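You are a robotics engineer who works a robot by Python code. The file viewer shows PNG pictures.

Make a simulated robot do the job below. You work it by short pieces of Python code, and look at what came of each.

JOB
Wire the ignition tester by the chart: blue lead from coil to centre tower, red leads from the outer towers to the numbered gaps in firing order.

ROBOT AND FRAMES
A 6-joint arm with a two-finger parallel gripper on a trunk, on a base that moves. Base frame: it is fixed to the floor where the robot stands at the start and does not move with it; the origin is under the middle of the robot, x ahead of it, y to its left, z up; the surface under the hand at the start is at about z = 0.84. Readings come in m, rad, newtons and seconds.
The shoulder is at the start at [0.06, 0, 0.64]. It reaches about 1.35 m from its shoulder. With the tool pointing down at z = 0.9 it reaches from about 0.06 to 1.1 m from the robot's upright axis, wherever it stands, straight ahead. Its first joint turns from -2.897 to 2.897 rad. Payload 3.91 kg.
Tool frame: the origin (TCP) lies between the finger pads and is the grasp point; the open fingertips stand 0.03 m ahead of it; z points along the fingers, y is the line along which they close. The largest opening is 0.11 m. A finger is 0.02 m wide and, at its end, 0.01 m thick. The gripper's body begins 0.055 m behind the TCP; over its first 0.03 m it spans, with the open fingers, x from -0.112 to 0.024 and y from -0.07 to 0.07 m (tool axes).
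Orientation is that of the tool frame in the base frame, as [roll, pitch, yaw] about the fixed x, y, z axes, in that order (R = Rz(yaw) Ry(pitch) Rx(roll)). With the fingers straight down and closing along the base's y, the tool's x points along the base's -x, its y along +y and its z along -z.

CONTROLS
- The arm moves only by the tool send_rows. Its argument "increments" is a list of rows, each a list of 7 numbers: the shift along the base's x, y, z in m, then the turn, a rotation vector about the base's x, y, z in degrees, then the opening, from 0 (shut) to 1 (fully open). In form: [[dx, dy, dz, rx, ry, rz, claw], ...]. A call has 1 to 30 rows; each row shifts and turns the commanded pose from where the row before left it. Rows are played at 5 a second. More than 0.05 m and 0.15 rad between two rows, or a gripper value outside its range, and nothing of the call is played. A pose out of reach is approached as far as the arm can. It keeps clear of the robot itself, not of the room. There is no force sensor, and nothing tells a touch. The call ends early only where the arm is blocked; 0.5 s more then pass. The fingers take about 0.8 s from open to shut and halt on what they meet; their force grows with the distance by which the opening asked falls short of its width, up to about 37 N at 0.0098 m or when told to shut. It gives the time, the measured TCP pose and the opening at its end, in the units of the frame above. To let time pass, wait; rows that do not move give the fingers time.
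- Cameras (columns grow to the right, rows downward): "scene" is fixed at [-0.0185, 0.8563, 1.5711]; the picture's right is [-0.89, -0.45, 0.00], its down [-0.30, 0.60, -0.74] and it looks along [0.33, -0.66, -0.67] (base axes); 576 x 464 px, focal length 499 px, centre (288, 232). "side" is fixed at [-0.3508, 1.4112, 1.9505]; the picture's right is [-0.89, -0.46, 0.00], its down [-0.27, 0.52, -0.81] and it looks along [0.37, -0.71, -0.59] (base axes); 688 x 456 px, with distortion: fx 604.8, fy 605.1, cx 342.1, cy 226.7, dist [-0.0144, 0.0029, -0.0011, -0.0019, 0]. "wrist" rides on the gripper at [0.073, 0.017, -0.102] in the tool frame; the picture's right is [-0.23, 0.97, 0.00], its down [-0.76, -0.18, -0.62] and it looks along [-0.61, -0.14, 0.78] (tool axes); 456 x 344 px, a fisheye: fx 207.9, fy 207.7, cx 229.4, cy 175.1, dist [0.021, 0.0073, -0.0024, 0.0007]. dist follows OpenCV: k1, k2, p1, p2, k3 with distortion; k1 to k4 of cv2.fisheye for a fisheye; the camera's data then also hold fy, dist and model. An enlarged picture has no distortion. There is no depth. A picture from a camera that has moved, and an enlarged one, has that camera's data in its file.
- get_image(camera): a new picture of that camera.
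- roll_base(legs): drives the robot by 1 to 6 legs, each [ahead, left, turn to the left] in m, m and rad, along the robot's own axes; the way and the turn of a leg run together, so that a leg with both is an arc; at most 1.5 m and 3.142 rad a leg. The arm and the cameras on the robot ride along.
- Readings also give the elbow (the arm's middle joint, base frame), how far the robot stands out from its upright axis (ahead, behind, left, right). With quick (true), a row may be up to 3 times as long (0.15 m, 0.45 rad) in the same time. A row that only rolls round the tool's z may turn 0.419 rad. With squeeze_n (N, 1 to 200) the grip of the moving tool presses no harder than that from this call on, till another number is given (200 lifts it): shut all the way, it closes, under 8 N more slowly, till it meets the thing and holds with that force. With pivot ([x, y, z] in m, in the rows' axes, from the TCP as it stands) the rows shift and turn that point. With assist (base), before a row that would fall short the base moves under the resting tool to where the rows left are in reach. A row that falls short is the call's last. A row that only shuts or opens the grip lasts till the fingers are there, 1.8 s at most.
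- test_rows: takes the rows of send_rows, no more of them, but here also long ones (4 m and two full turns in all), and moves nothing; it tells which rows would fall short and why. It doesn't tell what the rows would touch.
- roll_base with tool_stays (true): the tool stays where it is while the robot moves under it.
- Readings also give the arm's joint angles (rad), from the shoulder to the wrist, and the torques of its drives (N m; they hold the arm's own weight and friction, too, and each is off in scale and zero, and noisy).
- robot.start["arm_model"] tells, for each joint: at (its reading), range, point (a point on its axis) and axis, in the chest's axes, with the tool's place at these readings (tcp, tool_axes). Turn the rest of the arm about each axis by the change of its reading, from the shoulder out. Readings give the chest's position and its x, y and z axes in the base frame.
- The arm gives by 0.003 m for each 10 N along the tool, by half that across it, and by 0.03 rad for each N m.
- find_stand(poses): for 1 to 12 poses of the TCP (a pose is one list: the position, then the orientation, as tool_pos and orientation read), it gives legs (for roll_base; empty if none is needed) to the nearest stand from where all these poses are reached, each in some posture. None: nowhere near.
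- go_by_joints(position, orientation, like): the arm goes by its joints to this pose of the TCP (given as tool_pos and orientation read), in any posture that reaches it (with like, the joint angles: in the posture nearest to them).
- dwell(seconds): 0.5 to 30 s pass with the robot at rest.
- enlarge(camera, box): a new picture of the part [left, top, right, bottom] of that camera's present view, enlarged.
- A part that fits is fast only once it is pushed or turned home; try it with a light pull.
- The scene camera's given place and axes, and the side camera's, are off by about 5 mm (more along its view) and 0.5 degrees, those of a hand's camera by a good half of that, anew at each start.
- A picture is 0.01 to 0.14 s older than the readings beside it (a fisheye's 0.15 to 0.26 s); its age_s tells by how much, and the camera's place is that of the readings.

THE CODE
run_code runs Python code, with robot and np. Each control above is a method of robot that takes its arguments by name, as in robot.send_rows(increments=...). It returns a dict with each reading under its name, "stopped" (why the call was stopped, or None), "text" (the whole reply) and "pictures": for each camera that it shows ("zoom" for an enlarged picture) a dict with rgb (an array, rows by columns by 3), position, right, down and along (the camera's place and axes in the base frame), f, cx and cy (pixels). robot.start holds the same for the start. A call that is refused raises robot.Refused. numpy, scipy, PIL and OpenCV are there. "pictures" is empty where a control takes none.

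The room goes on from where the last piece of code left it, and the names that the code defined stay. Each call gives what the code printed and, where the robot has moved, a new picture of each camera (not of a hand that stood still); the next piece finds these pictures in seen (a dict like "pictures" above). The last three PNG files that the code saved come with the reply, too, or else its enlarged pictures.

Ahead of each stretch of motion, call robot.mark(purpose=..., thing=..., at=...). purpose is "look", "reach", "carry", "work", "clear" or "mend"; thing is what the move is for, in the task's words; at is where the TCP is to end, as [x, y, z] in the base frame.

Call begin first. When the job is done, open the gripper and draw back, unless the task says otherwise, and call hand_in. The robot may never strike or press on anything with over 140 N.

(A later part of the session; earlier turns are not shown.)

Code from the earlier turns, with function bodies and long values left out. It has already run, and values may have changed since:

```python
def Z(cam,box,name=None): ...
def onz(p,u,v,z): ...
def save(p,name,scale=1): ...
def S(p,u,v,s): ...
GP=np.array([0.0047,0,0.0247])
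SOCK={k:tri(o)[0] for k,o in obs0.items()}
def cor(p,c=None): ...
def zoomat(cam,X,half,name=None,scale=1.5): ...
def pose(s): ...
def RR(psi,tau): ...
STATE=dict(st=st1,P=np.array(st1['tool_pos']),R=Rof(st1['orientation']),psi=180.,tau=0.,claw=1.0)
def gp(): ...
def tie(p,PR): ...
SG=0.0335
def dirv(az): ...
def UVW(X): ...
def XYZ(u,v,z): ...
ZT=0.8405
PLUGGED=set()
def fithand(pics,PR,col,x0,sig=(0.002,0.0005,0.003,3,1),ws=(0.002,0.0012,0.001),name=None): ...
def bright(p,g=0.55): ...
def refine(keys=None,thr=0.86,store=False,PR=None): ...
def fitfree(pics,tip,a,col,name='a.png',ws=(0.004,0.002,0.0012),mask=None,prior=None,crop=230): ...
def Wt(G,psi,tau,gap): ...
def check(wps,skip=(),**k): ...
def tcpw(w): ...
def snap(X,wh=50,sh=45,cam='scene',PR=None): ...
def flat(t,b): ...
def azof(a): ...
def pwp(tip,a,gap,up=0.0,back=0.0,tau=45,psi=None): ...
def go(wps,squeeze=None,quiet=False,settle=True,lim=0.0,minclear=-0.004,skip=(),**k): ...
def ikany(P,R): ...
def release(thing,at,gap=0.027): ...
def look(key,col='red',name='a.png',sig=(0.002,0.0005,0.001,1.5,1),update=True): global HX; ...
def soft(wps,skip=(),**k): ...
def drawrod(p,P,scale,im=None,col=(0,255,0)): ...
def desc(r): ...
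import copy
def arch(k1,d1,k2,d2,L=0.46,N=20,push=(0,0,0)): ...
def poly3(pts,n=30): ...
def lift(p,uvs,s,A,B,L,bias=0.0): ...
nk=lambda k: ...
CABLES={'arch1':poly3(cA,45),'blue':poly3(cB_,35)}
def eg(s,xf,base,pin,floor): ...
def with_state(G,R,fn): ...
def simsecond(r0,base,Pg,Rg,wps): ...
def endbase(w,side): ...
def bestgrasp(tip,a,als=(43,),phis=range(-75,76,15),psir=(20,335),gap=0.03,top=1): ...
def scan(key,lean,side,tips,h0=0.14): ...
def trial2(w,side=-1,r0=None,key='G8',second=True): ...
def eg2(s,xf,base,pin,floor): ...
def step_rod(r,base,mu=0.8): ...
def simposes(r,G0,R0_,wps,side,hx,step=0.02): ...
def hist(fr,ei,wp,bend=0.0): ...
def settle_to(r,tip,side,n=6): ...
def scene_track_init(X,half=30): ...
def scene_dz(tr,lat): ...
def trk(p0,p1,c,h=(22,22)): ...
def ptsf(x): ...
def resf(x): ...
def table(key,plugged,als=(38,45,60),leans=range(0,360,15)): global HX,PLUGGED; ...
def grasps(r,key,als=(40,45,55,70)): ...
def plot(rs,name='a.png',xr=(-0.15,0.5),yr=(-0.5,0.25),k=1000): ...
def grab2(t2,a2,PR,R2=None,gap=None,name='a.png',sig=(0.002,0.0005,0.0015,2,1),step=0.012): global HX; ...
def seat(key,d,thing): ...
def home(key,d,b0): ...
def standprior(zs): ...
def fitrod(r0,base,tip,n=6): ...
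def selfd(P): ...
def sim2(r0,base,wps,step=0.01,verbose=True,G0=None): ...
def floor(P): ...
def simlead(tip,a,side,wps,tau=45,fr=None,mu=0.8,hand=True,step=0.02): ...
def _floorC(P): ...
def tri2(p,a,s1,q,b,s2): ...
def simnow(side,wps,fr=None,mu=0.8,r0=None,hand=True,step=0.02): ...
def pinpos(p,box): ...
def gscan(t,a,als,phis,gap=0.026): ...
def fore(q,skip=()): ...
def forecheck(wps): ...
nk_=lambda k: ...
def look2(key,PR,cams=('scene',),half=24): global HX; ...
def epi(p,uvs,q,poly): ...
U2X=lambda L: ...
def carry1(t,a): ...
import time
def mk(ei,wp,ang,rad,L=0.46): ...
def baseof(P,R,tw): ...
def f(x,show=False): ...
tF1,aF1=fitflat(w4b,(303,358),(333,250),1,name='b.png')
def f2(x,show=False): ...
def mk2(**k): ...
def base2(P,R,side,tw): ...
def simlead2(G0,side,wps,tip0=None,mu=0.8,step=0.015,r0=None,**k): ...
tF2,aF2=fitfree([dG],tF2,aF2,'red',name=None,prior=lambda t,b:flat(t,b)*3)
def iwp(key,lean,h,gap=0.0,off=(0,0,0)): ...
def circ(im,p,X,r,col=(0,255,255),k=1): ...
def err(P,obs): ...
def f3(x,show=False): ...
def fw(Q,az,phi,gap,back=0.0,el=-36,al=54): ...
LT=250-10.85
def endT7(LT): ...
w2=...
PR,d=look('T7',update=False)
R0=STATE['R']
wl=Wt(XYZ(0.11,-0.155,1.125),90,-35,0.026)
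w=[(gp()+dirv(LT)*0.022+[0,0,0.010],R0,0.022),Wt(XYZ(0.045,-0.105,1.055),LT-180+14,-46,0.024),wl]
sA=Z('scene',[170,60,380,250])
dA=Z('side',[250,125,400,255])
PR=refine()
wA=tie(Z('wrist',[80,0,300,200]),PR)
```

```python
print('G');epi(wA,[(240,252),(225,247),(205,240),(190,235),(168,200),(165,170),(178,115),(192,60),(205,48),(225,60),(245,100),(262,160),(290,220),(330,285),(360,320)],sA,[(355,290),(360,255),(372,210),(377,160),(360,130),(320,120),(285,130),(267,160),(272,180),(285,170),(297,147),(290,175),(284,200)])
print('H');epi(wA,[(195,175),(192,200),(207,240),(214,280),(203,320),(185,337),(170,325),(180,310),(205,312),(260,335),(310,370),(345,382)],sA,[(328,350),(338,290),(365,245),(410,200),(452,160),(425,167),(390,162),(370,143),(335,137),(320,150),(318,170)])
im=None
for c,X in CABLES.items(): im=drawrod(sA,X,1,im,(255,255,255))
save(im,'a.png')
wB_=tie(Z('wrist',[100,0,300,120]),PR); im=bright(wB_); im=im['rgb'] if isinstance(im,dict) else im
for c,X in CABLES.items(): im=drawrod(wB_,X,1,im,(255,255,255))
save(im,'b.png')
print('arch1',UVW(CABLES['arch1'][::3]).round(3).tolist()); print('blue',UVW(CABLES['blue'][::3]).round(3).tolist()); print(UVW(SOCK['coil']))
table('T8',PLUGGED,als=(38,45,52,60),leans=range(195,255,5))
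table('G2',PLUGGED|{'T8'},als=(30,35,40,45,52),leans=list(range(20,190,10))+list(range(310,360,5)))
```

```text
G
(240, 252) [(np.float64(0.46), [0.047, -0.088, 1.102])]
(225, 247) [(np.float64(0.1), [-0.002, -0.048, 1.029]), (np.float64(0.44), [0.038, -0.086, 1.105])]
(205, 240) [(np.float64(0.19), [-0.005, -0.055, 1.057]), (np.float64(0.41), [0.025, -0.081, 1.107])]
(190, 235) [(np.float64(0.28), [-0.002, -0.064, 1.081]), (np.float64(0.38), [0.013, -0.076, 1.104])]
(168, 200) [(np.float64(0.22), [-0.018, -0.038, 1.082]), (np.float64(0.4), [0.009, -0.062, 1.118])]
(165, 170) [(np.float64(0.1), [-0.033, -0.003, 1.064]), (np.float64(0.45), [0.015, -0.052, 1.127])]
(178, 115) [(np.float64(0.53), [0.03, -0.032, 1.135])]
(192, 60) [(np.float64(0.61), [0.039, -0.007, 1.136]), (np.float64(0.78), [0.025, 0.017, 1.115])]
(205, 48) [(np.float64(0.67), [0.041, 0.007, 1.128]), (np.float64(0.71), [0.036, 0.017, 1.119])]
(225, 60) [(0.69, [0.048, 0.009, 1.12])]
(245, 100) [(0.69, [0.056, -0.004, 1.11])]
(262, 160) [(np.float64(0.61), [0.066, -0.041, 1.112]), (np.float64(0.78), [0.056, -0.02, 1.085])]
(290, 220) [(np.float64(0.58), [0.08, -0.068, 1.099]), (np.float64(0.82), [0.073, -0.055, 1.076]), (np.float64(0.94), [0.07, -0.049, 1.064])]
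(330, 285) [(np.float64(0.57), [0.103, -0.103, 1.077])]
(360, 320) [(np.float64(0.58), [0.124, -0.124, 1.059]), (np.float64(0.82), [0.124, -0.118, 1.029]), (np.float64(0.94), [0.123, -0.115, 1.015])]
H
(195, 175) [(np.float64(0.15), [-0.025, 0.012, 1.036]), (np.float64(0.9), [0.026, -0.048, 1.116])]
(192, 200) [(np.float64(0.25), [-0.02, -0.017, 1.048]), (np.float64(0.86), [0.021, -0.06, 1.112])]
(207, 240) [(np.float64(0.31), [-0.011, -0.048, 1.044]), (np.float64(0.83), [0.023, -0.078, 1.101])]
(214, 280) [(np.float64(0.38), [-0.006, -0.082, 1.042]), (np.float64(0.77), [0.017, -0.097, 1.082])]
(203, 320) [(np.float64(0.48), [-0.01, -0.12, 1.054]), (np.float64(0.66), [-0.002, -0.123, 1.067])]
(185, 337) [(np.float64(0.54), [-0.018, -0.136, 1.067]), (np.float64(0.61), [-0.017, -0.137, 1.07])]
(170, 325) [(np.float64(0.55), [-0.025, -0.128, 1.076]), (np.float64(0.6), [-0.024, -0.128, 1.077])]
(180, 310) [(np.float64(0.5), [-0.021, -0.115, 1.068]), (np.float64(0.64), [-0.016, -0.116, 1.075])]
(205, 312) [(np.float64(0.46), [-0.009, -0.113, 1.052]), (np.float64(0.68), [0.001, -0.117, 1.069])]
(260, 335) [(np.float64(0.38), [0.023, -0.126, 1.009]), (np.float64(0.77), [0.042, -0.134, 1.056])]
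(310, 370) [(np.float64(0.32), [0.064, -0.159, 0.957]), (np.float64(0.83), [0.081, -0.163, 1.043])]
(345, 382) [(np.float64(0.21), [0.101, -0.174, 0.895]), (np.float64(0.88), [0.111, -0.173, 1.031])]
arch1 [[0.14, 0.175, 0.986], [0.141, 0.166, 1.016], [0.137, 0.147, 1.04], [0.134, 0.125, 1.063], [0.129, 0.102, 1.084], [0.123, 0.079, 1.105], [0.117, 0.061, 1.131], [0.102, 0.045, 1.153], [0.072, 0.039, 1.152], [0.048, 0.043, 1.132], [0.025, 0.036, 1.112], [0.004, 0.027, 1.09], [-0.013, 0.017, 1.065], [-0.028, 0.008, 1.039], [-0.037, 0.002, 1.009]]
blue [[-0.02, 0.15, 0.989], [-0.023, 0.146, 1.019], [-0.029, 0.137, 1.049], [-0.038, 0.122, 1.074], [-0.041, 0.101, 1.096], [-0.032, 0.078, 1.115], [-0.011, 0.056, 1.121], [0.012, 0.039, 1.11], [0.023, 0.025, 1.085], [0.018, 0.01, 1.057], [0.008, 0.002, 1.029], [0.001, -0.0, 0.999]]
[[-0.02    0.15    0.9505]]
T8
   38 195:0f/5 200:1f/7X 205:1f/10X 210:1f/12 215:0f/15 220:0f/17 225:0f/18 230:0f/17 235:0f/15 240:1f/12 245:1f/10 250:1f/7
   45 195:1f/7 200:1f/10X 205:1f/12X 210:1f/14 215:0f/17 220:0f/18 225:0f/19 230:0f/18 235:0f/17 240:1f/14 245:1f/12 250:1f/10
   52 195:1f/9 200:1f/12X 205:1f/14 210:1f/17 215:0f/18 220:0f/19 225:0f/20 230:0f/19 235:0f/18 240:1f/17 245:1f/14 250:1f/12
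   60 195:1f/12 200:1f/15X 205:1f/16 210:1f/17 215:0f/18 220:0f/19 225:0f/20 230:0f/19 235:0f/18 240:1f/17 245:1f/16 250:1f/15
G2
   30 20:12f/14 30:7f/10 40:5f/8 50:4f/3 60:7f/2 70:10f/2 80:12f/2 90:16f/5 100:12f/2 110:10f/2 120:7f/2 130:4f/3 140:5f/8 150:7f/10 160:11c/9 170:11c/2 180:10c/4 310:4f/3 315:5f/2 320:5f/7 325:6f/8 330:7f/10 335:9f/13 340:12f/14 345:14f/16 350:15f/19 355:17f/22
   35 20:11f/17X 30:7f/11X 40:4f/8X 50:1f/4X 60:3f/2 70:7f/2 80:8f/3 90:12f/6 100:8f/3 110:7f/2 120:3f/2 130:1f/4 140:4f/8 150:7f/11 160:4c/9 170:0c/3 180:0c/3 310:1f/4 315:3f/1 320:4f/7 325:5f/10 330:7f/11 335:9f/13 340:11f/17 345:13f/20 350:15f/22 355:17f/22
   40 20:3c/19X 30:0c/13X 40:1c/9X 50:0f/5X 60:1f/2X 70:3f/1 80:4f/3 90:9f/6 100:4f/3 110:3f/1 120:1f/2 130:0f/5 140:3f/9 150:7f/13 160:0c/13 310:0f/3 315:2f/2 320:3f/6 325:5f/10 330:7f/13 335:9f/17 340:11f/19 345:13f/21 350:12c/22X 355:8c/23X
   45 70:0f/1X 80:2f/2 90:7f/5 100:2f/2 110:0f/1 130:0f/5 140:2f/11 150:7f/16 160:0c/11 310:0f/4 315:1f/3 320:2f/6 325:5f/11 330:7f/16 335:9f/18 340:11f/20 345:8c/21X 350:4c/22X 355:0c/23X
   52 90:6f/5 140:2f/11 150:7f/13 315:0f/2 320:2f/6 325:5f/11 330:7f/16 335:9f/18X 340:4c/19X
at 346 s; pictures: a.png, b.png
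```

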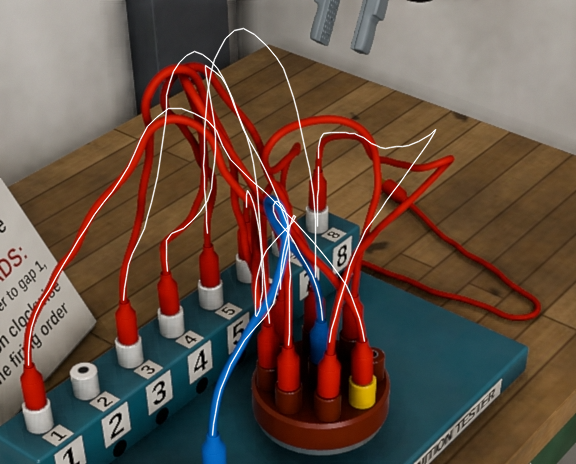

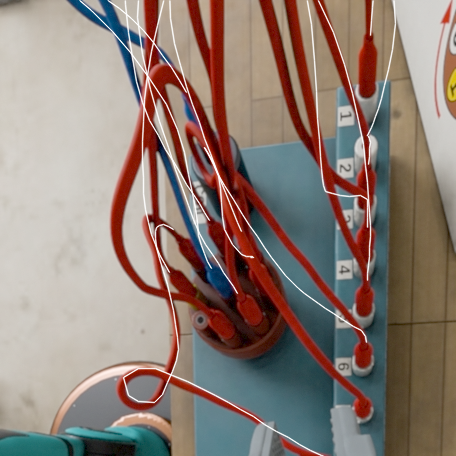

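```python
CABLES['G']=poly3(U2X([(0,-0.041,0.99),(-0.002,-0.048,1.029),(-0.005,-0.055,1.057),(-0.002,-0.064,1.085),(0.009,-0.062,1.118),(0.015,-0.052,1.127),(0.03,-0.032,1.135),(0.039,-0.007,1.136),(0.041,0.012,1.125),(0.052,0.003,1.11),(0.056,-0.02,1.087),(0.073,-0.055,1.076),(0.1,-0.09,1.06),(0.124,-0.118,1.029),(0.14,-0.125,0.99)]),45)
CABLES['H']=poly3(U2X([(-0.029,0.029,0.99),(-0.025,0.012,1.036),(-0.02,-0.017,1.048),(-0.011,-0.048,1.044),(-0.006,-0.082,1.042),(-0.01,-0.12,1.054),(-0.018,-0.136,1.068),(-0.025,-0.128,1.077),(-0.016,-0.116,1.075),(0.001,-0.117,1.069),(0.042,-0.134,1.056),(0.081,-0.163,1.043),(0.111,-0.173,1.031),(0.135,-0.175,1.018),(0.14,-0.175,0.99)]),45)
CABLES['E']=poly3(U2X([(0.14,-0.025,0.99),(0.14,-0.02,1.04),(0.135,0.0,1.10),(0.125,0.012,1.15),(0.10,0.012,1.18),(0.07,0.0,1.165),(0.045,-0.012,1.12),(0.032,-0.025,1.06),(0.029,-0.029,0.99)]),45)
for c in ('B','D'): CABLES[c]=CABLES[c]+np.outer(np.sin(np.linspace(0,np.pi,len(CABLES[c])))**2,[0.004,0.012,-0.002])
dG=zoomat('side',np.array([0.42,-0.23,0.85]),20); tF2,aF2=fitfree([dG],tF2,aF2,'red',name='c.png',prior=lambda t,b:flat(t,b)*3)
HX=np.array([0,0,0,1047.,1000.]); LT=216-10.85
G0=pwp(tF2,aF2,0,tau=43); G=G0[0]; ps=azof(aF2)+180
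def endT8(LT): return [Wt(XYZ(-0.055,-0.11,1.06),LT-180+15,-38,0),iwp('T8',LT,0.024,off=XYZ(-0.016,-0.014,0)-XYZ(0,0,0)),iwp('T8',LT,0.006)]
st=[Wt(G+[0,0,0.04],ps,42,0)]
V={'A':st+[Wt(XYZ(0.13,-0.36,0.99),125,20,0),Wt(XYZ(0.04,-0.30,1.07),90,-5,0),Wt(XYZ(-0.035,-0.2,1.09),58,-25,0)],
   'B':st+[Wt(XYZ(0.17,-0.42,1.05),130,30,0),Wt(XYZ(0.07,-0.43,1.16),100,15,0),Wt(XYZ(-0.03,-0.36,1.12),75,-5,0),Wt(XYZ(-0.06,-0.22,1.08),55,-25,0)],
   'C':st+[Wt(XYZ(0.08,-0.37,0.95),140,20,0),Wt(XYZ(-0.04,-0.30,1.0),115,-10,0),Wt(XYZ(-0.08,-0.19,1.05),75,-30,0)]}
def need(r):
    q=copy.deepcopy(r); q.anchor=q.P[-1].copy(); q.xp=q.x.copy(); q.fr=0; q.solve(q.base,pin=(q.anchor,np.array([1,1,0.])),floor=floor); return 300*np.linalg.norm((q.P[-1]-q.anchor)[:2])/max(q.Nf,1e-6)
RS={}
for k,v in V.items():
    with_state(G0[0],G0[1],lambda:check(v+endT8(LT),skip=('T8',)))
    for mu in (0.35,0.8):
        r=simlead2(G0,1,v+endT8(LT),tip0=tF1,mu=mu); RS[k,mu]=r; print(k,mu,desc(r),'need %.2f'%need(r))
plot([RS[k] for k in RS],'a.png',yr=(-0.6,0.25)); plot(RS['A',0.8].hist[::7]+[RS['A',0.8]],'b.png',yr=(-0.6,0.25))
```

```text
tip [ 0.4489 -0.2381  0.849 ] uvz [ 0.2137 -0.386   0.849 ] az -32.2 el 0.0 e 0.10
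rows 25 qmin [-0.03 -0.61  1.7  -0.2   0.43  0.22] qmax [ 0.5  -0.13  2.27  0.58  1.69  2.51] dq 0.18 ok edge 0.234 maxrow 0.035
   {'finger': (0.0072, 'pT1', 24)}
A 0.35 tip uvz [-0.09   0.005  0.851] az 125 el -31 apex uvz [ 0.077 -0.166  0.993] air need 0.00
A 0.8 tip uvz [-0.084 -0.089  0.843] az 155 el -45 apex uvz [ 0.098 -0.151  1.045]  need 0.00
rows 27 qmin [-0.03 -0.61  1.48 -0.22  0.43  0.22] qmax [ 0.66 -0.09  2.27  0.58  1.74  2.51] dq 0.18 ok edge 0.233 maxrow 0.035
   {'finger': (0.0072, 'pT1', 26)}
B 0.35 tip uvz [-0.084 -0.005  0.843] az -142 el -46 apex uvz [0.002 0.151 1.05 ]  need 0.26
B 0.8 tip uvz [-0.065 -0.212  0.843] az -151 el -50 apex uvz [ 0.068 -0.184  1.076] air need 0.15
rows 26 qmin [-0.03 -0.61  1.92 -0.16  0.43  0.18] qmax [ 0.55 -0.13  2.27  0.59  1.75  2.51] dq 0.18 ok edge 0.235 maxrow 0.036
   {'finger': (0.0072, 'pT1', 25)}
C 0.35 tip uvz [ 0.087 -0.067  0.874] az -83 el -35 apex uvz [0.008 0.148 1.031]  need 0.25
C 0.8 tip uvz [-0.084 -0.083  0.843] az 153 el -44 apex uvz [ 0.099 -0.151  1.042]  need 0.00
at 346 s; pictures: c.png, a.png, b.png
```

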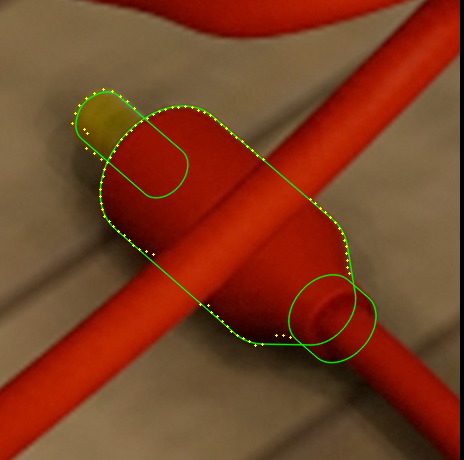

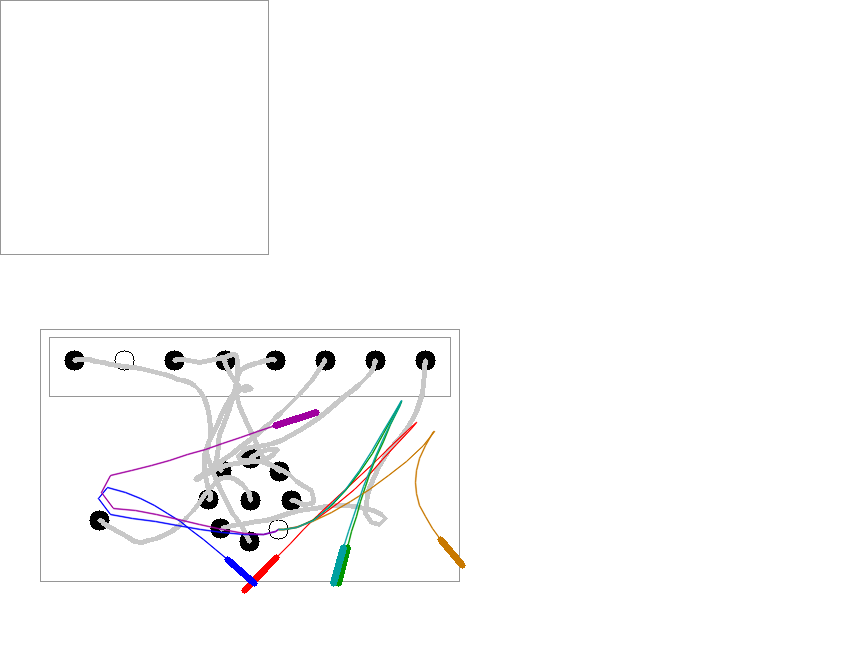

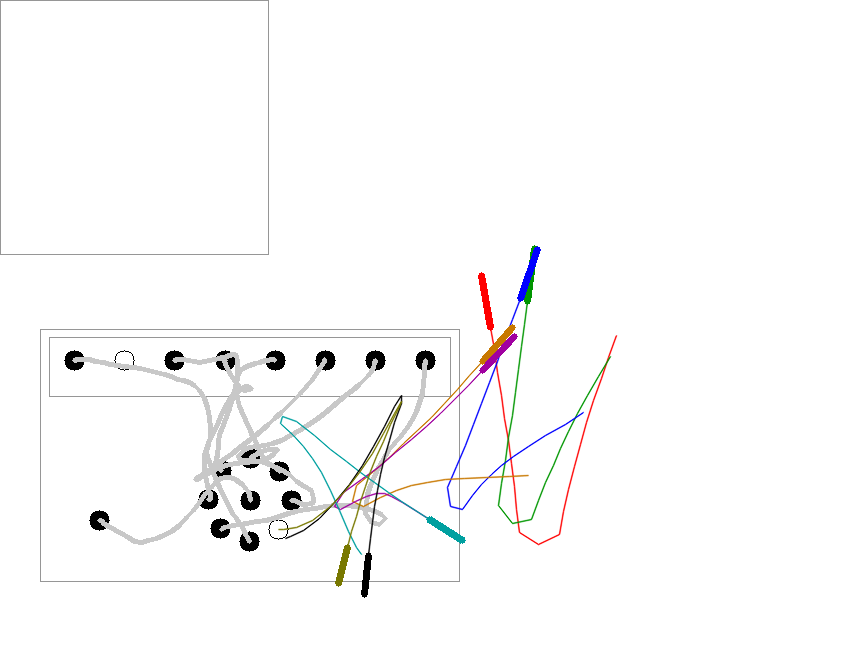

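```python
HX=np.array([0,0,0,1038.,1000.])
G0=pwp(tF2,aF2,0,tau=52); G=G0[0]; ps=azof(aF2)+180
print(ikany(G0[0]-G0[1]@GP,G0[1]))
def endG2(lu):
    L=lu-10.85; return [Wt(XYZ(0.245,0.0,1.08),L+180-6,-18,0),Wt(XYZ(0.21,0.095,1.03),L+180,-30,0),iwp('G2',L,0.014,off=XYZ(0.02,-0.005,0)-XYZ(0,0,0)),iwp('G2',L,0.006)]
st=[Wt(G+[0,0,0.04],ps,50,0)]
V={'A':st+[Wt(XYZ(0.25,-0.36,1.0),170,35,0),Wt(XYZ(0.32,-0.27,1.08),205,15,0),Wt(XYZ(0.30,-0.13,1.10),235,-5,0)],
   'B':st+[Wt(XYZ(0.27,-0.41,1.03),170,38,0),Wt(XYZ(0.36,-0.40,1.15),215,25,0),Wt(XYZ(0.37,-0.27,1.10),245,12,0),Wt(XYZ(0.31,-0.13,1.08),250,-3,0)],
   'C':st+[Wt(XYZ(0.22,-0.33,0.98),165,30,0),Wt(XYZ(0.26,-0.2,1.07),210,0,0)]}
RS={}
for k,v in V.items():
    with_state(G0[0],G0[1],lambda:check(v+endG2(85),skip=('G2',)))
    for mu in (0.25,0.7):
        r=simlead2(G0,1,v+endG2(85),tip0=tF1,mu=mu); RS[k,mu]=r; print(k,mu,desc(r),'need %.2f'%need(r))
plot([RS[k] for k in RS],'a.png',yr=(-0.6,0.25)); plot(RS['A',0.25].hist[::8]+[RS['A',0.25]],'b.png',yr=(-0.6,0.25));plot(RS['B',0.25].hist[::9]+[RS['B',0.25]],'c.png',yr=(-0.6,0.25))
```

```text
[ 0.4542 -0.1355  2.2431 -0.5746  0.1538  0.6346]
rows 27 qmin [-0.48 -0.16  1.14 -0.5   0.25 -1.08] qmax [0.5  0.29 2.19 0.26 1.88 0.39] dq 0.25 ok edge 0.145 maxrow 0.036
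   {'finger': (0.0195, 'pG1', 26), 'copper': (0.0389, 'pG1', 26)}
A 0.25 tip uvz [0.245 0.051 0.843] az 23 el -49 apex uvz [ 0.159 -0.064  1.071]  need 0.23
A 0.7 tip uvz [ 0.25  -0.118  0.843] az -51 el -44 apex uvz [ 0.158 -0.065  1.081]  need 0.59
rows 33 qmin [-0.48 -0.16  0.9  -0.5   0.25 -1.44] qmax [0.59 0.41 2.19 0.42 1.88 0.39] dq 0.23 ok edge 0.109 maxrow 0.036
   {'finger': (0.0195, 'pG1', 32), 'copper': (0.0389, 'pG1', 32)}
B 0.25 tip uvz [0.188 0.139 0.843] az 66 el -38 apex uvz [ 0.173 -0.064  1.028]  need 0.21
B 0.7 tip uvz [ 0.219 -0.184  0.843] az -78 el -38 apex uvz [ 0.2   -0.061  1.072]  need 0.36
rows 26 qmin [-0.48 -0.16  1.23 -0.5   0.25 -1.06] qmax [0.46 0.29 2.19 0.11 1.88 0.4 ] dq 0.24 ok edge 0.156 maxrow 0.035
   {'finger': (0.0195, 'pG1', 25), 'copper': (0.0389, 'pG1', 25)}
C 0.25 tip uvz [0.246 0.057 0.843] az 25 el -48 apex uvz [ 0.159 -0.064  1.069]  need 0.24
C 0.7 tip uvz [ 0.249 -0.124  0.843] az -52 el -44 apex uvz [ 0.16  -0.065  1.082]  need 0.64
at 346 s; pictures: a.png, b.png, c.png
```

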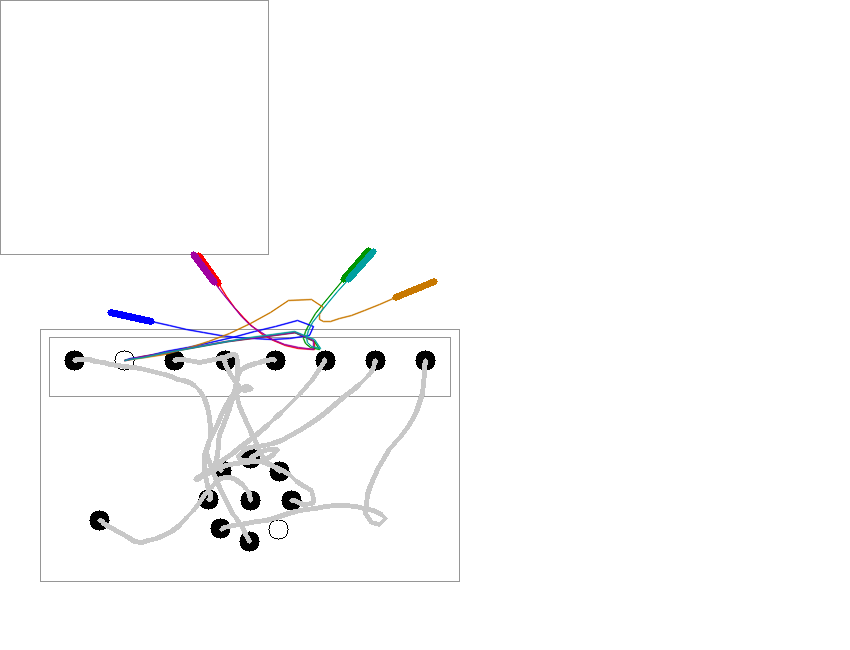

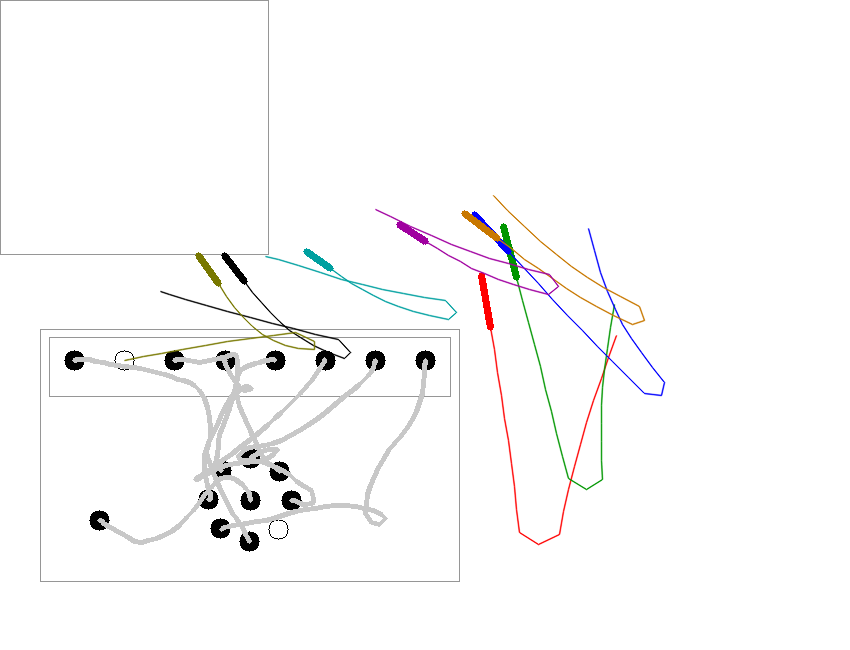

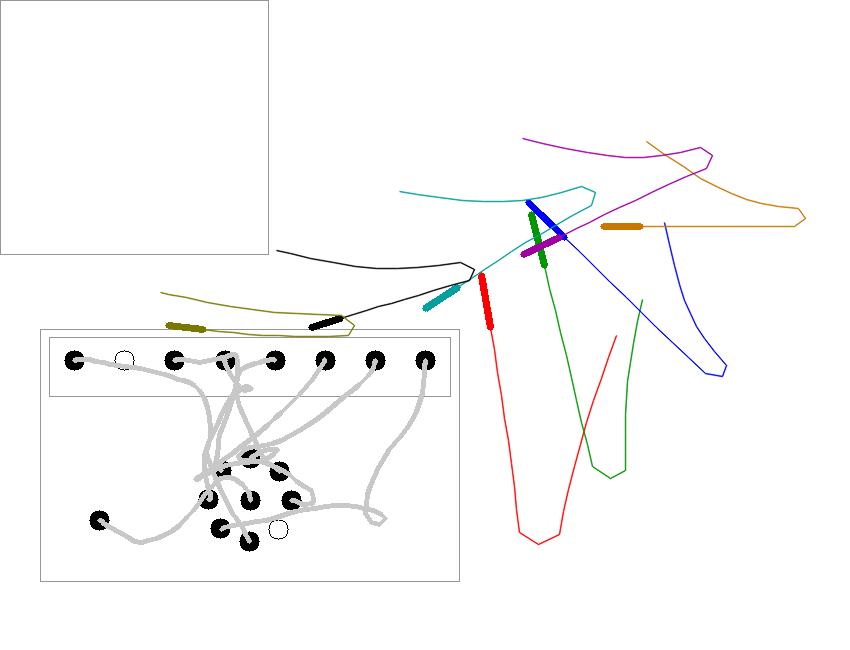

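```python
HX=np.array([0,0,0,1043.,1000.])
G0=pwp(tF2,aF2,0,tau=47); G=G0[0]; print(ikany(G0[0]-G0[1]@GP,G0[1]))
v=[Wt(G+[0,0,0.04],ps,45,0)]+V['A'][1:]
rA=simlead2(G0,1,v+endG2(90),tip0=tF1,mu=0.45); print(desc(rA),need(rA))
for u,vv in ((0.25,-0.14),(0.25,-0.09),(0.25,-0.04),(0.25,0.01),(0.25,0.06),(0.28,-0.14),(0.28,-0.09),(0.28,-0.04),(0.22,-0.04),(0.22,0.03)):
    r=fitrod(rA,rA.base,XYZ(u,vv,0.8435),n=4); r.base=rA.base
    print((u,vv),'need %.2f'%need(r),desc(r),grasps(r,'G2',als=(42,48,55)))
```

```text
[ 0.4571 -0.1247  2.2028 -0.3     0.257   0.361 ]
tip uvz [ 0.253 -0.088  0.843] az -41 el -45 apex uvz [ 0.153 -0.064  1.082]  0.33373651627430334
(0.25, -0.14) need 0.65 tip uvz [ 0.25  -0.14   0.843] az -58 el -39 apex uvz [ 0.156 -0.066  1.073]  [(0.017, 42, 30, 144), (0.024, 48, 15, 132), (0.023, 55, 15, 130)]
(0.25, -0.09) need 0.32 tip uvz [ 0.25  -0.09   0.843] az -44 el -44 apex uvz [ 0.151 -0.064  1.081]  [(0.009, 42, 30, 158), (0.023, 48, 15, 146), (0.03, 55, 0, 136)]
(0.25, -0.04) need 0.21 tip uvz [ 0.25  -0.04   0.843] az -26 el -51 apex uvz [ 0.156 -0.062  1.086]  [(0.017, 42, 0, 154), (0.03, 48, 0, 154), (0.026, 55, -15, 145)]
(0.25, 0.01) need 0.25 tip uvz [0.25  0.01  0.843] az -4 el -53 apex uvz [ 0.159 -0.062  1.081]  [(0.009, 42, -30, 154), (0.016, 48, -45, 146), (0.013, 55, -45, 149)]
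(0.25, 0.06) need 0.00 tip uvz [0.25  0.06  0.843] az 17 el -49 apex uvz [ 0.166 -0.064  1.063]  [(-0.008, 48, -60, 158)]
(0.28, -0.14) need 0.78 tip uvz [ 0.28  -0.14   0.843] az -54 el -34 apex uvz [ 0.159 -0.069  1.06 ]  [(0.022, 42, 0, 126), (0.028, 48, 0, 126), (0.028, 55, 0, 126)]
(0.28, -0.09) need 0.60 tip uvz [ 0.28  -0.09   0.843] az -40 el -40 apex uvz [ 0.156 -0.066  1.071]  [(0.018, 42, 0, 140), (0.03, 48, 0, 140), (0.03, 55, 0, 140)]
(0.28, -0.04) need 0.41 tip uvz [ 0.28  -0.04   0.843] az -24 el -43 apex uvz [ 0.154 -0.064  1.071]  [(0.018, 42, 0, 156), (0.019, 48, -30, 136), (0.018, 55, -30, 139)]
(0.22, -0.04) need 0.14 tip uvz [ 0.22  -0.04   0.843] az -27 el -61 apex uvz [ 0.161 -0.056  1.103]  [(0.027, 42, 0, 153), (0.03, 48, 0, 153), (0.027, 55, 0, 153)]
(0.22, 0.03) need 0.24 tip uvz [0.22  0.03  0.843] az 12 el -62 apex uvz [ 0.165 -0.058  1.092]  [(-0.001, 42, -60, 147), (0.005, 48, -60, 150), (-0.008, 55, -60, 154)]
at 346 s; pictures: none, as the robot has not moved
```

```python
def natural(Gp,psi,tau,r0=None):
    R=RR(psi,tau); r,p=mk2(fr=0); b=base2(Gp-R@GP,R,1,0)
    if r0 is not None: r.x=r0.x.copy()
    r.xp=r.x.copy(); r.solve(b,it=600); return r
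for psi in (215,240):
    for tau in (20,5,-10,-25):
        r=natural(np.array([0.6,0,1.5]),psi,tau); d_=UVW(r.P[-1])[0]-UVW(np.array([0.6,0,1.5]))[0]; a_=UVW(r.P[10])[0]-UVW(np.array([0.6,0,1.5]))[0]
        print(psi,tau,'tip',d_.round(3),'apex',a_.round(3),'az %.0f el %.0f'%(azof(r.a),np.degrees(np.arcsin(r.a[2]))))
```

```text
215 20 tip [-0.095 -0.017 -0.372] apex [-0.095 -0.148 -0.13 ] az 77 el -72
215 5 tip [-0.094 -0.019 -0.35 ] apex [-0.109 -0.148 -0.107] az 70 el -73
215 -10 tip [-0.089 -0.018 -0.327] apex [-0.124 -0.14  -0.082] az 60 el -73
215 -25 tip [-0.083 -0.01  -0.302] apex [-0.147 -0.116 -0.055] az 45 el -73
240 20 tip [-0.079 -0.056 -0.372] apex [-0.023 -0.174 -0.13 ] az 102 el -72
240 5 tip [-0.077 -0.057 -0.35 ] apex [-0.036 -0.18  -0.107] az 95 el -73
240 -10 tip [-0.073 -0.054 -0.327] apex [-0.053 -0.179 -0.082] az 85 el -73
240 -25 tip [-0.071 -0.044 -0.302] apex [-0.084 -0.167 -0.055] az 70 el -73
at 346 s; pictures: none, as the robot has not moved
```

```python
LG=90-10.85
def c1(G,ps): return [Wt(G+[0,0,0.04],ps,45,0),Wt(XYZ(0.25,-0.36,1.02),170,33,0),Wt(XYZ(0.32,-0.24,1.145),205,12,0),Wt(XYZ(0.328,-0.10,1.165),230,-3,0),Wt(XYZ(0.32,0.005,1.155),240,-8,0),Wt(XYZ(0.295,0.03,1.105),245,-13,0)]
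def c2(): return [Wt(XYZ(0.225,0.095,1.045),LG+180-4,-30,0),iwp('G2',LG,0.016,off=XYZ(0.028,-0.006,0)-XYZ(0,0,0)),iwp('G2',LG,0.006)]
with_state(G0[0],G0[1],lambda:(check(c1(G,ps)+c2(),skip=('G2',)),soft(c1(G,ps)+c2()),forecheck(c1(G,ps)+c2())))
for mu in (0.25,0.45,0.8):
    r=simlead2(G0,1,c1(G,ps)+c2(),tip0=tF1,mu=mu); RS[mu]=r; print(mu,desc(r),'need %.2f'%need(r),[UVW(h[-1])[0].round(2).tolist() for h in r.hist[::7]])
plot(RS[0.45].hist[::8]+[RS[0.45]],'a.png',yr=(-0.6,0.25))
wh=pwp(tF2,aF2,0.03,up=0.024,back=0.012,tau=47)
w=[Wt(XYZ(0.17,-0.27,1.09),112,-5,0.03),Wt(XYZ(0.175,-0.36,0.96),140,34,0.03),wh]
check(w); soft(w); forecheck(w)
```

```text
rows 27 qmin [-0.51 -0.15  0.82 -0.6   0.36 -1.04] qmax [0.5  0.42 2.14 0.23 1.97 0.27] dq 0.19 ok edge 0.105 maxrow 0.037
   {'finger': (0.0181, 'pG1', 26), 'copper': (0.035, 'pG1', 25)}
   cables near: {'G1': (0.003, 'rail', 25), 'arch1': (0.008, 'finger', 25)}
   forearm 24 (0.125, 'chart', {})
0.25 tip uvz [0.191 0.133 0.843] az 62 el -39 apex uvz [ 0.171 -0.065  1.032]  need 0.25 [[0.22, -0.23, 0.85], [0.26, -0.26, 0.85], [0.28, -0.23, 0.84], [0.28, -0.23, 0.84], [0.27, -0.22, 0.84], [0.25, -0.15, 0.84], [0.25, -0.07, 0.84], [0.22, -0.0, 0.84], [0.2, 0.07, 0.84]]
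0.45 tip uvz [ 0.251 -0.081  0.843] az -38 el -48 apex uvz [ 0.158 -0.063  1.087]  need 0.30 [[0.22, -0.23, 0.85], [0.26, -0.26, 0.85], [0.28, -0.23, 0.84], [0.28, -0.23, 0.84], [0.28, -0.23, 0.84], [0.26, -0.16, 0.84], [0.26, -0.1, 0.84], [0.26, -0.1, 0.84], [0.26, -0.1, 0.84]]
0.8 tip uvz [ 0.253 -0.121  0.843] az -52 el -43 apex uvz [ 0.161 -0.065  1.081]  need 0.65 [[0.22, -0.23, 0.85], [0.26, -0.26, 0.85], [0.28, -0.23, 0.84], [0.28, -0.23, 0.84], [0.28, -0.23, 0.84], [0.27, -0.19, 0.84], [0.27, -0.16, 0.84], [0.27, -0.16, 0.84], [0.27, -0.15, 0.84]]
rows 15 qmin [ 0.36 -0.17  1.42 -0.26  0.31  0.32] qmax [0.45 0.06 2.19 0.48 1.86 1.22] dq 0.18 ok edge 0.203 maxrow 0.036
   {'finger': (0.025, 'table', 14)}
   cables near: {}
   forearm 14 (0.121, 'row', {})
at 346 s; pictures: a.png
```

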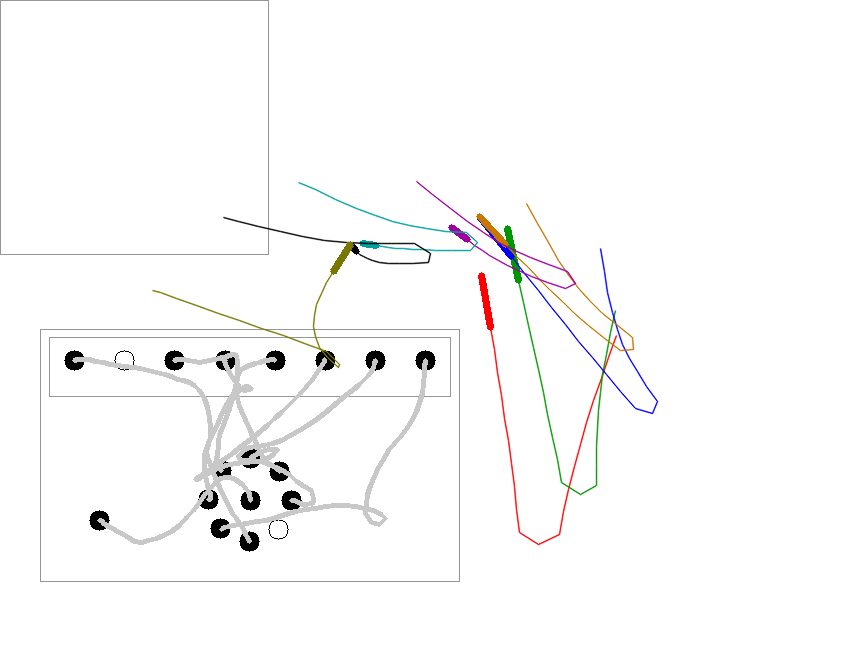

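```python
robot.mark(purpose='reach',thing='red lead',at=tcpw(pwp(tF2,aF2,0.03,tau=47)))
go(w,step=0.032,rstep=6)
PR=pose(STATE['st']); wP,sP=snap(tF2-aF2*0.028,45,PR=PR)
t3,a3=fitfree([wP],tF2,aF2,'red',name='a.png',prior=lambda t,b:np.r_[flat(t,b),((t-tF2)@aF2)/0.002,np.cross(b,aF2)[2]/0.03],crop=260)
print('dG',(t3-a3*SG)-(PR[0]+PR[1]@GP))
```

```text
t 350.8 gp [ 0.4101 -0.2147  0.873 ] err mm [-2.8 -2.9  1. ] rot [ 0.13 -0.06  0.16] gap 0.0301 tq [-1.79, -10.26, 1.66, -27.2, -0.21, -0.82, 0.04]
tip [ 0.4507 -0.2391  0.8478] uvz [ 0.2156 -0.3867  0.8478] az -32.0 el -0.0 e 0.04
dG [ 0.0121 -0.0066 -0.0251]
at 351 s; pictures: scene, wrist, side, a.png
```

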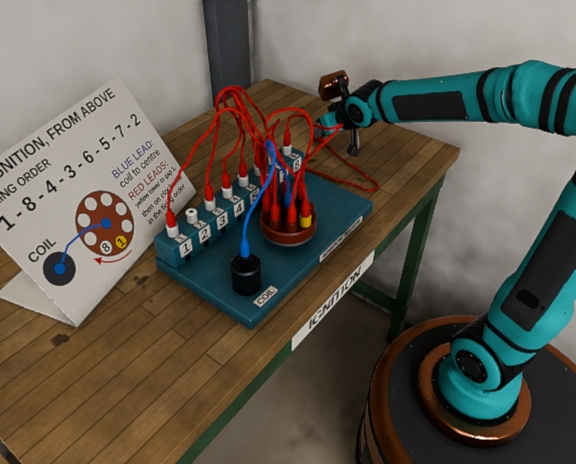

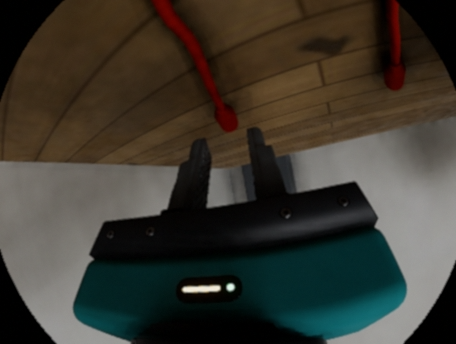

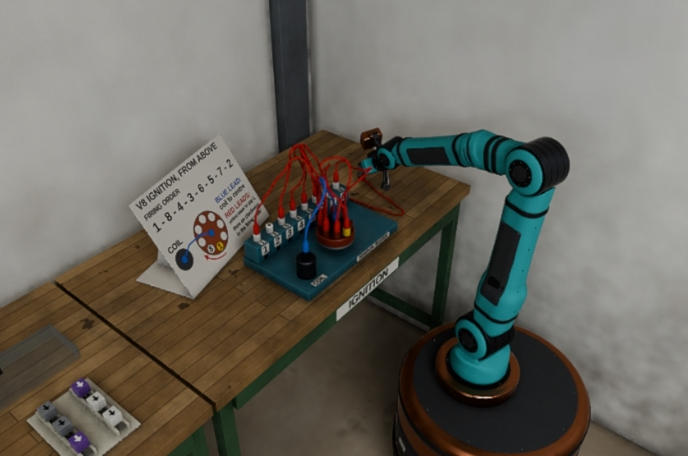

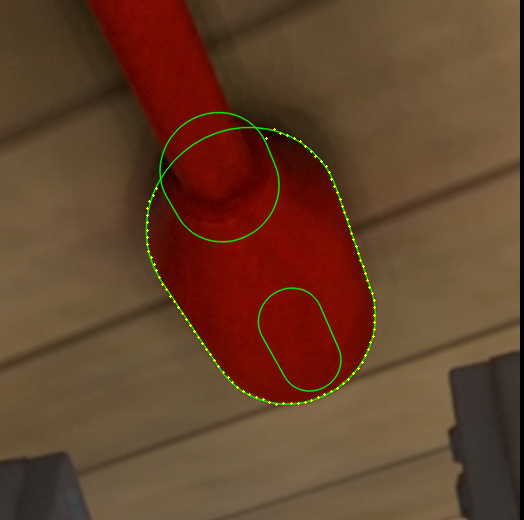

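```python
grab2(t3-a3*0.0005+[0,0,0.0006],a3,PR,R2=RR(azof(a3)+180,47),gap=0.028)
```

```text
dG [ 0.0117 -0.0063 -0.0245] axis in tool [-0.6814  0.      0.7319]
t 352.6 gp [ 0.4219 -0.2209  0.8468] err mm [-2.7 -2.8 -0.6] rot [-0.01 -0.02  0.25] gap 0.0157 tq [-1.07, -12.02, 2.01, -26.06, -0.15, -0.95, -0.04]
HX [-0.23  0.06  0.27] [42.3 -0.1] e 0.06
at 353 s; pictures: scene, wrist, side, a.png
```

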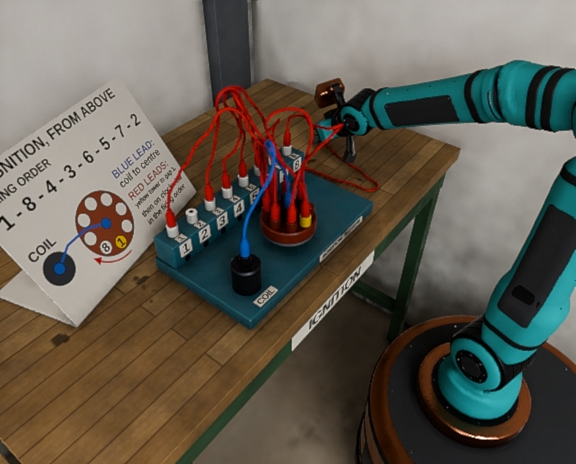

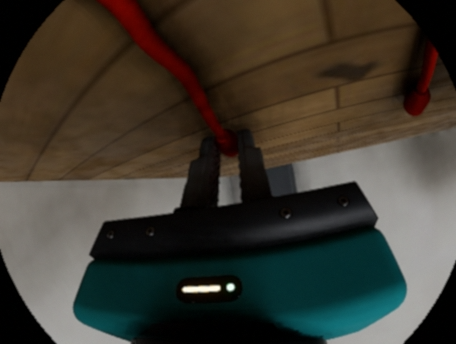

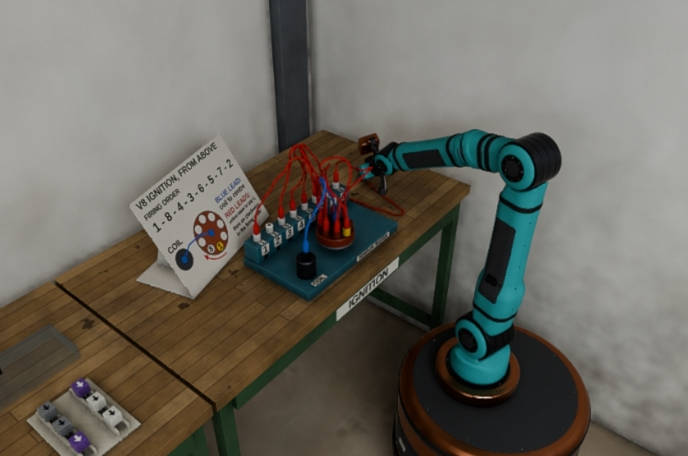

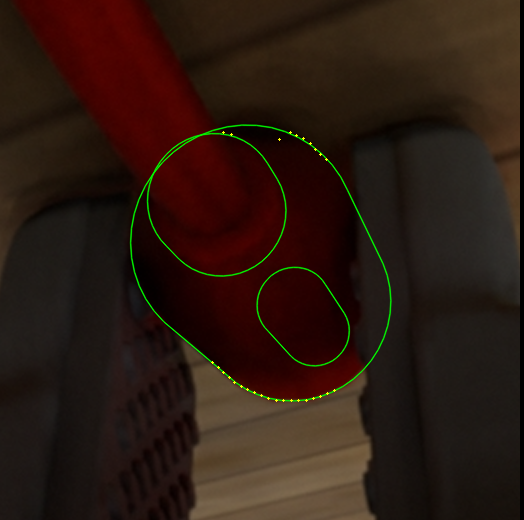

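```python
v1=c1(gp().copy(),azof(a3)+180); check(v1)
robot.mark(purpose='carry',thing='red lead',at=tcpw(iwp('G2',LG,0.006)))
go(v1,step=0.026,rstep=6)
time.sleep(1.0)
PR=refine(); wf=tie(robot.get_image(camera='wrist')['pictures']['wrist'],PR)
s5=Z('scene',[150,30,360,230]); d5=Z('side',[240,90,400,240]); save(s5['rgb'],'a.png'); save(d5['rgb'],'b.png'); w5=tie(Z('wrist',[110,0,290,150]),PR); save(bright(w5),'c.png')
```

```text
rows 21 qmin [-0.17 -0.15  0.81 -0.21  0.36 -1.02] qmax [0.5  0.43 2.14 0.22 1.98 0.27] dq 0.18 ok edge 0.104 maxrow 0.035
   {'finger': (0.0346, 'table', 0)}
t 360.6 gp [0.6047 0.1533 1.1083] err mm [-2.4 -1.9  3.3] rot [0.23 0.11 0.08] gap 0.0156 tq [-1.06, -32.53, 2.64, -25.93, -0.29, 0.63, -0.04]
holes ['G2'] res 0.01 vs reading [-0.6 -0.2  0. ] vs cmd [-3.  -2.1  3.3] sd [0.43 0.58 0.93]
at 361 s; pictures: scene, wrist, side, a.png, b.png, c.png
```

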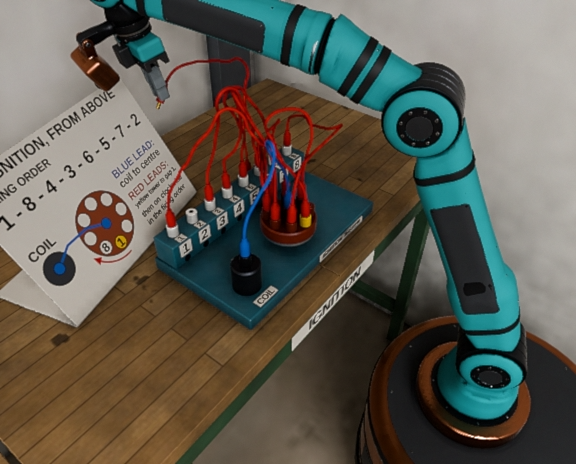

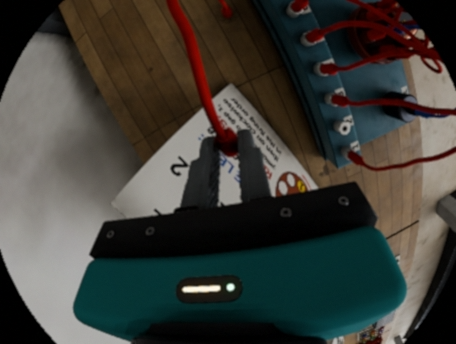

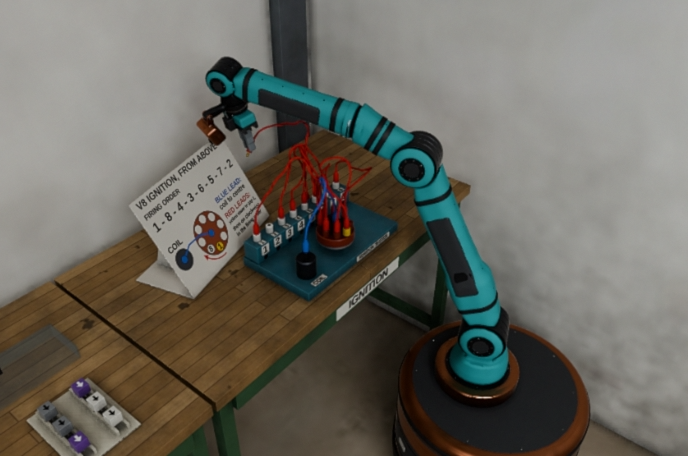

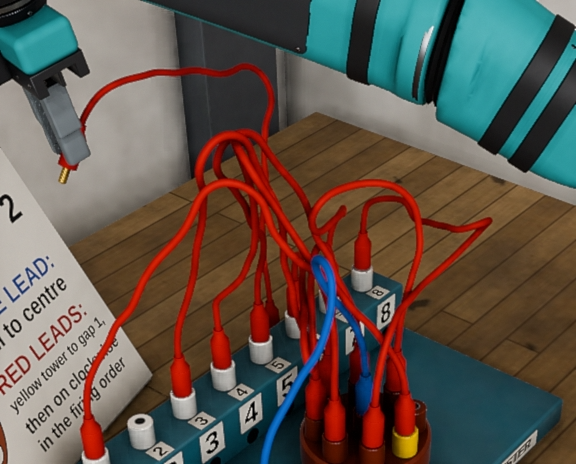

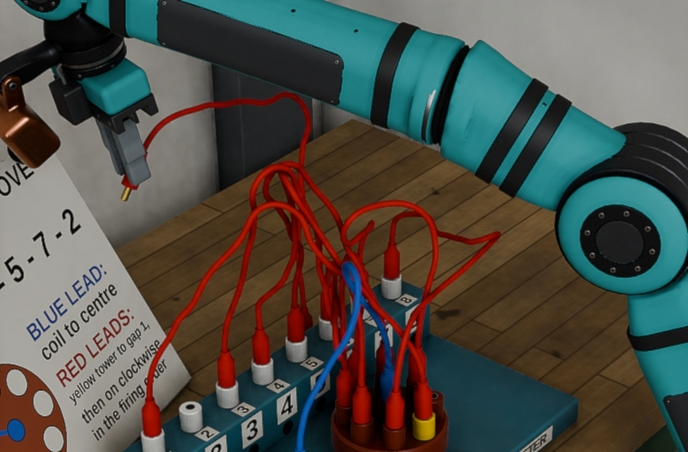

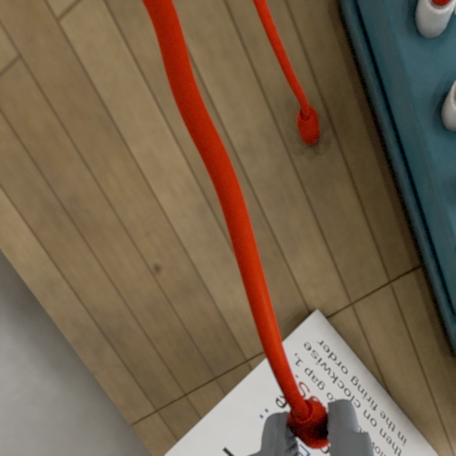

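```python
t0=onz(*S(cor(w5),311,143,1),ZT+0.003); print(UVW(t0),UVW(tri2(w5,(309,118),1,s5,(272,305),1)))
w=tie(Z('wrist',[185,95,275,185]),PR); sH=zoomat('scene',PR[0]+PR[1]@GP,26)
x,e=fithand([w,sH],PR,'red',HX,sig=(0.002,0.0005,0.002,2,1),name='b.png'); print((x[:3]*1000).round(2),(x[3:]-1000).round(1),e)
Gn=(gp().copy(),STATE['R'].copy())
rN=simlead2(G0,1,c1(G,ps),tip0=tF1,mu=0.6); b=base2(PR[0],PR[1],1,0); rN=fitrod(rN,b,t0,n=3); rN.base=b; print(desc(rN),need(rN))
save(drawrod(s5,rN.P,1),'a.png')
opts={'direct':c2(),'high':[Wt(XYZ(0.305,0.085,1.15),247,-10,0),Wt(XYZ(0.30,0.115,1.14),250,-14,0),Wt(XYZ(0.235,0.115,1.05),LG+180-4,-30,0)]+c2()[1:]}
for k,v in opts.items():
    check(v,skip=('G2',))
    for mu in (0.35,0.6,0.9):
        r=simlead2(Gn,1,v,r0=rN,mu=mu,step=0.012); print(k,mu,desc(r),'need %.2f'%need(r),[UVW(h[-1])[0][:2].round(2).tolist() for h in r.hist[::4]])
```

```text
[[ 0.2268 -0.1304  0.8435]] [[ 0.2256 -0.1309  0.8878]]
[0.69 0.05 0.7 ] [43.9  0.9] 0.14135549536631847
tip uvz [ 0.227 -0.13   0.843] az -115 el -89 apex uvz [ 0.247 -0.187  1.109]  0.3296275618744086
rows 7 qmin [-0.51  0.25  1.08 -0.59  1.87 -1.04] qmax [-0.22  0.35  1.5  -0.27  1.88 -0.92] dq 0.08 ok edge 0.133 maxrow 0.034
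   {'copper': (0.035, 'pG1', 5), 'finger': (0.0188, 'pG1', 6)}
direct 0.35 tip uvz [ 0.222 -0.094  0.843] az -51 el -53 apex uvz [ 0.161 -0.06   1.096]  need 0.22 [[0.23, -0.13], [0.23, -0.13], [0.23, -0.13], [0.23, -0.12], [0.22, -0.09]]
direct 0.6 tip uvz [ 0.226 -0.126  0.843] az -60 el -47 apex uvz [ 0.166 -0.063  1.09 ]  need 0.36 [[0.23, -0.13], [0.23, -0.13], [0.23, -0.13], [0.23, -0.13], [0.23, -0.13]]
direct 0.9 tip uvz [ 0.227 -0.13   0.843] az -61 el -46 apex uvz [ 0.167 -0.063  1.088]  need 0.41 [[0.23, -0.13], [0.23, -0.13], [0.23, -0.13], [0.23, -0.13], [0.23, -0.13]]
rows 10 qmin [-0.51  0.25  0.77 -0.59  1.87 -1.06] qmax [-0.18  0.47  1.5  -0.16  2.02 -0.92] dq 0.14 LIMIT! edge 0.097 maxrow 0.036
   {'copper': (0.0339, 'chart', 4), 'finger': (0.0188, 'pG1', 9)}
high 0.35 tip uvz [0.242 0.015 0.843] az 8 el -55 apex uvz [ 0.161 -0.062  1.086]  need 0.25 [[0.23, -0.13], [0.24, -0.03], [0.24, 0.01], [0.24, 0.01], [0.24, 0.01], [0.24, 0.01], [0.24, 0.01], [0.24, 0.01]]
high 0.6 tip uvz [ 0.239 -0.027  0.843] az -16 el -57 apex uvz [ 0.16  -0.06   1.095]  need 0.20 [[0.23, -0.13], [0.23, -0.07], [0.24, -0.03], [0.24, -0.03], [0.24, -0.03], [0.24, -0.03], [0.24, -0.03], [0.24, -0.03]]
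high 0.9 tip uvz [ 0.235 -0.06   0.843] az -34 el -54 apex uvz [ 0.16  -0.06   1.095]  need 0.20 [[0.23, -0.13], [0.23, -0.11], [0.24, -0.06], [0.24, -0.06], [0.24, -0.06], [0.24, -0.06], [0.24, -0.06], [0.24, -0.06]]
at 361 s; pictures: b.png, a.png
```

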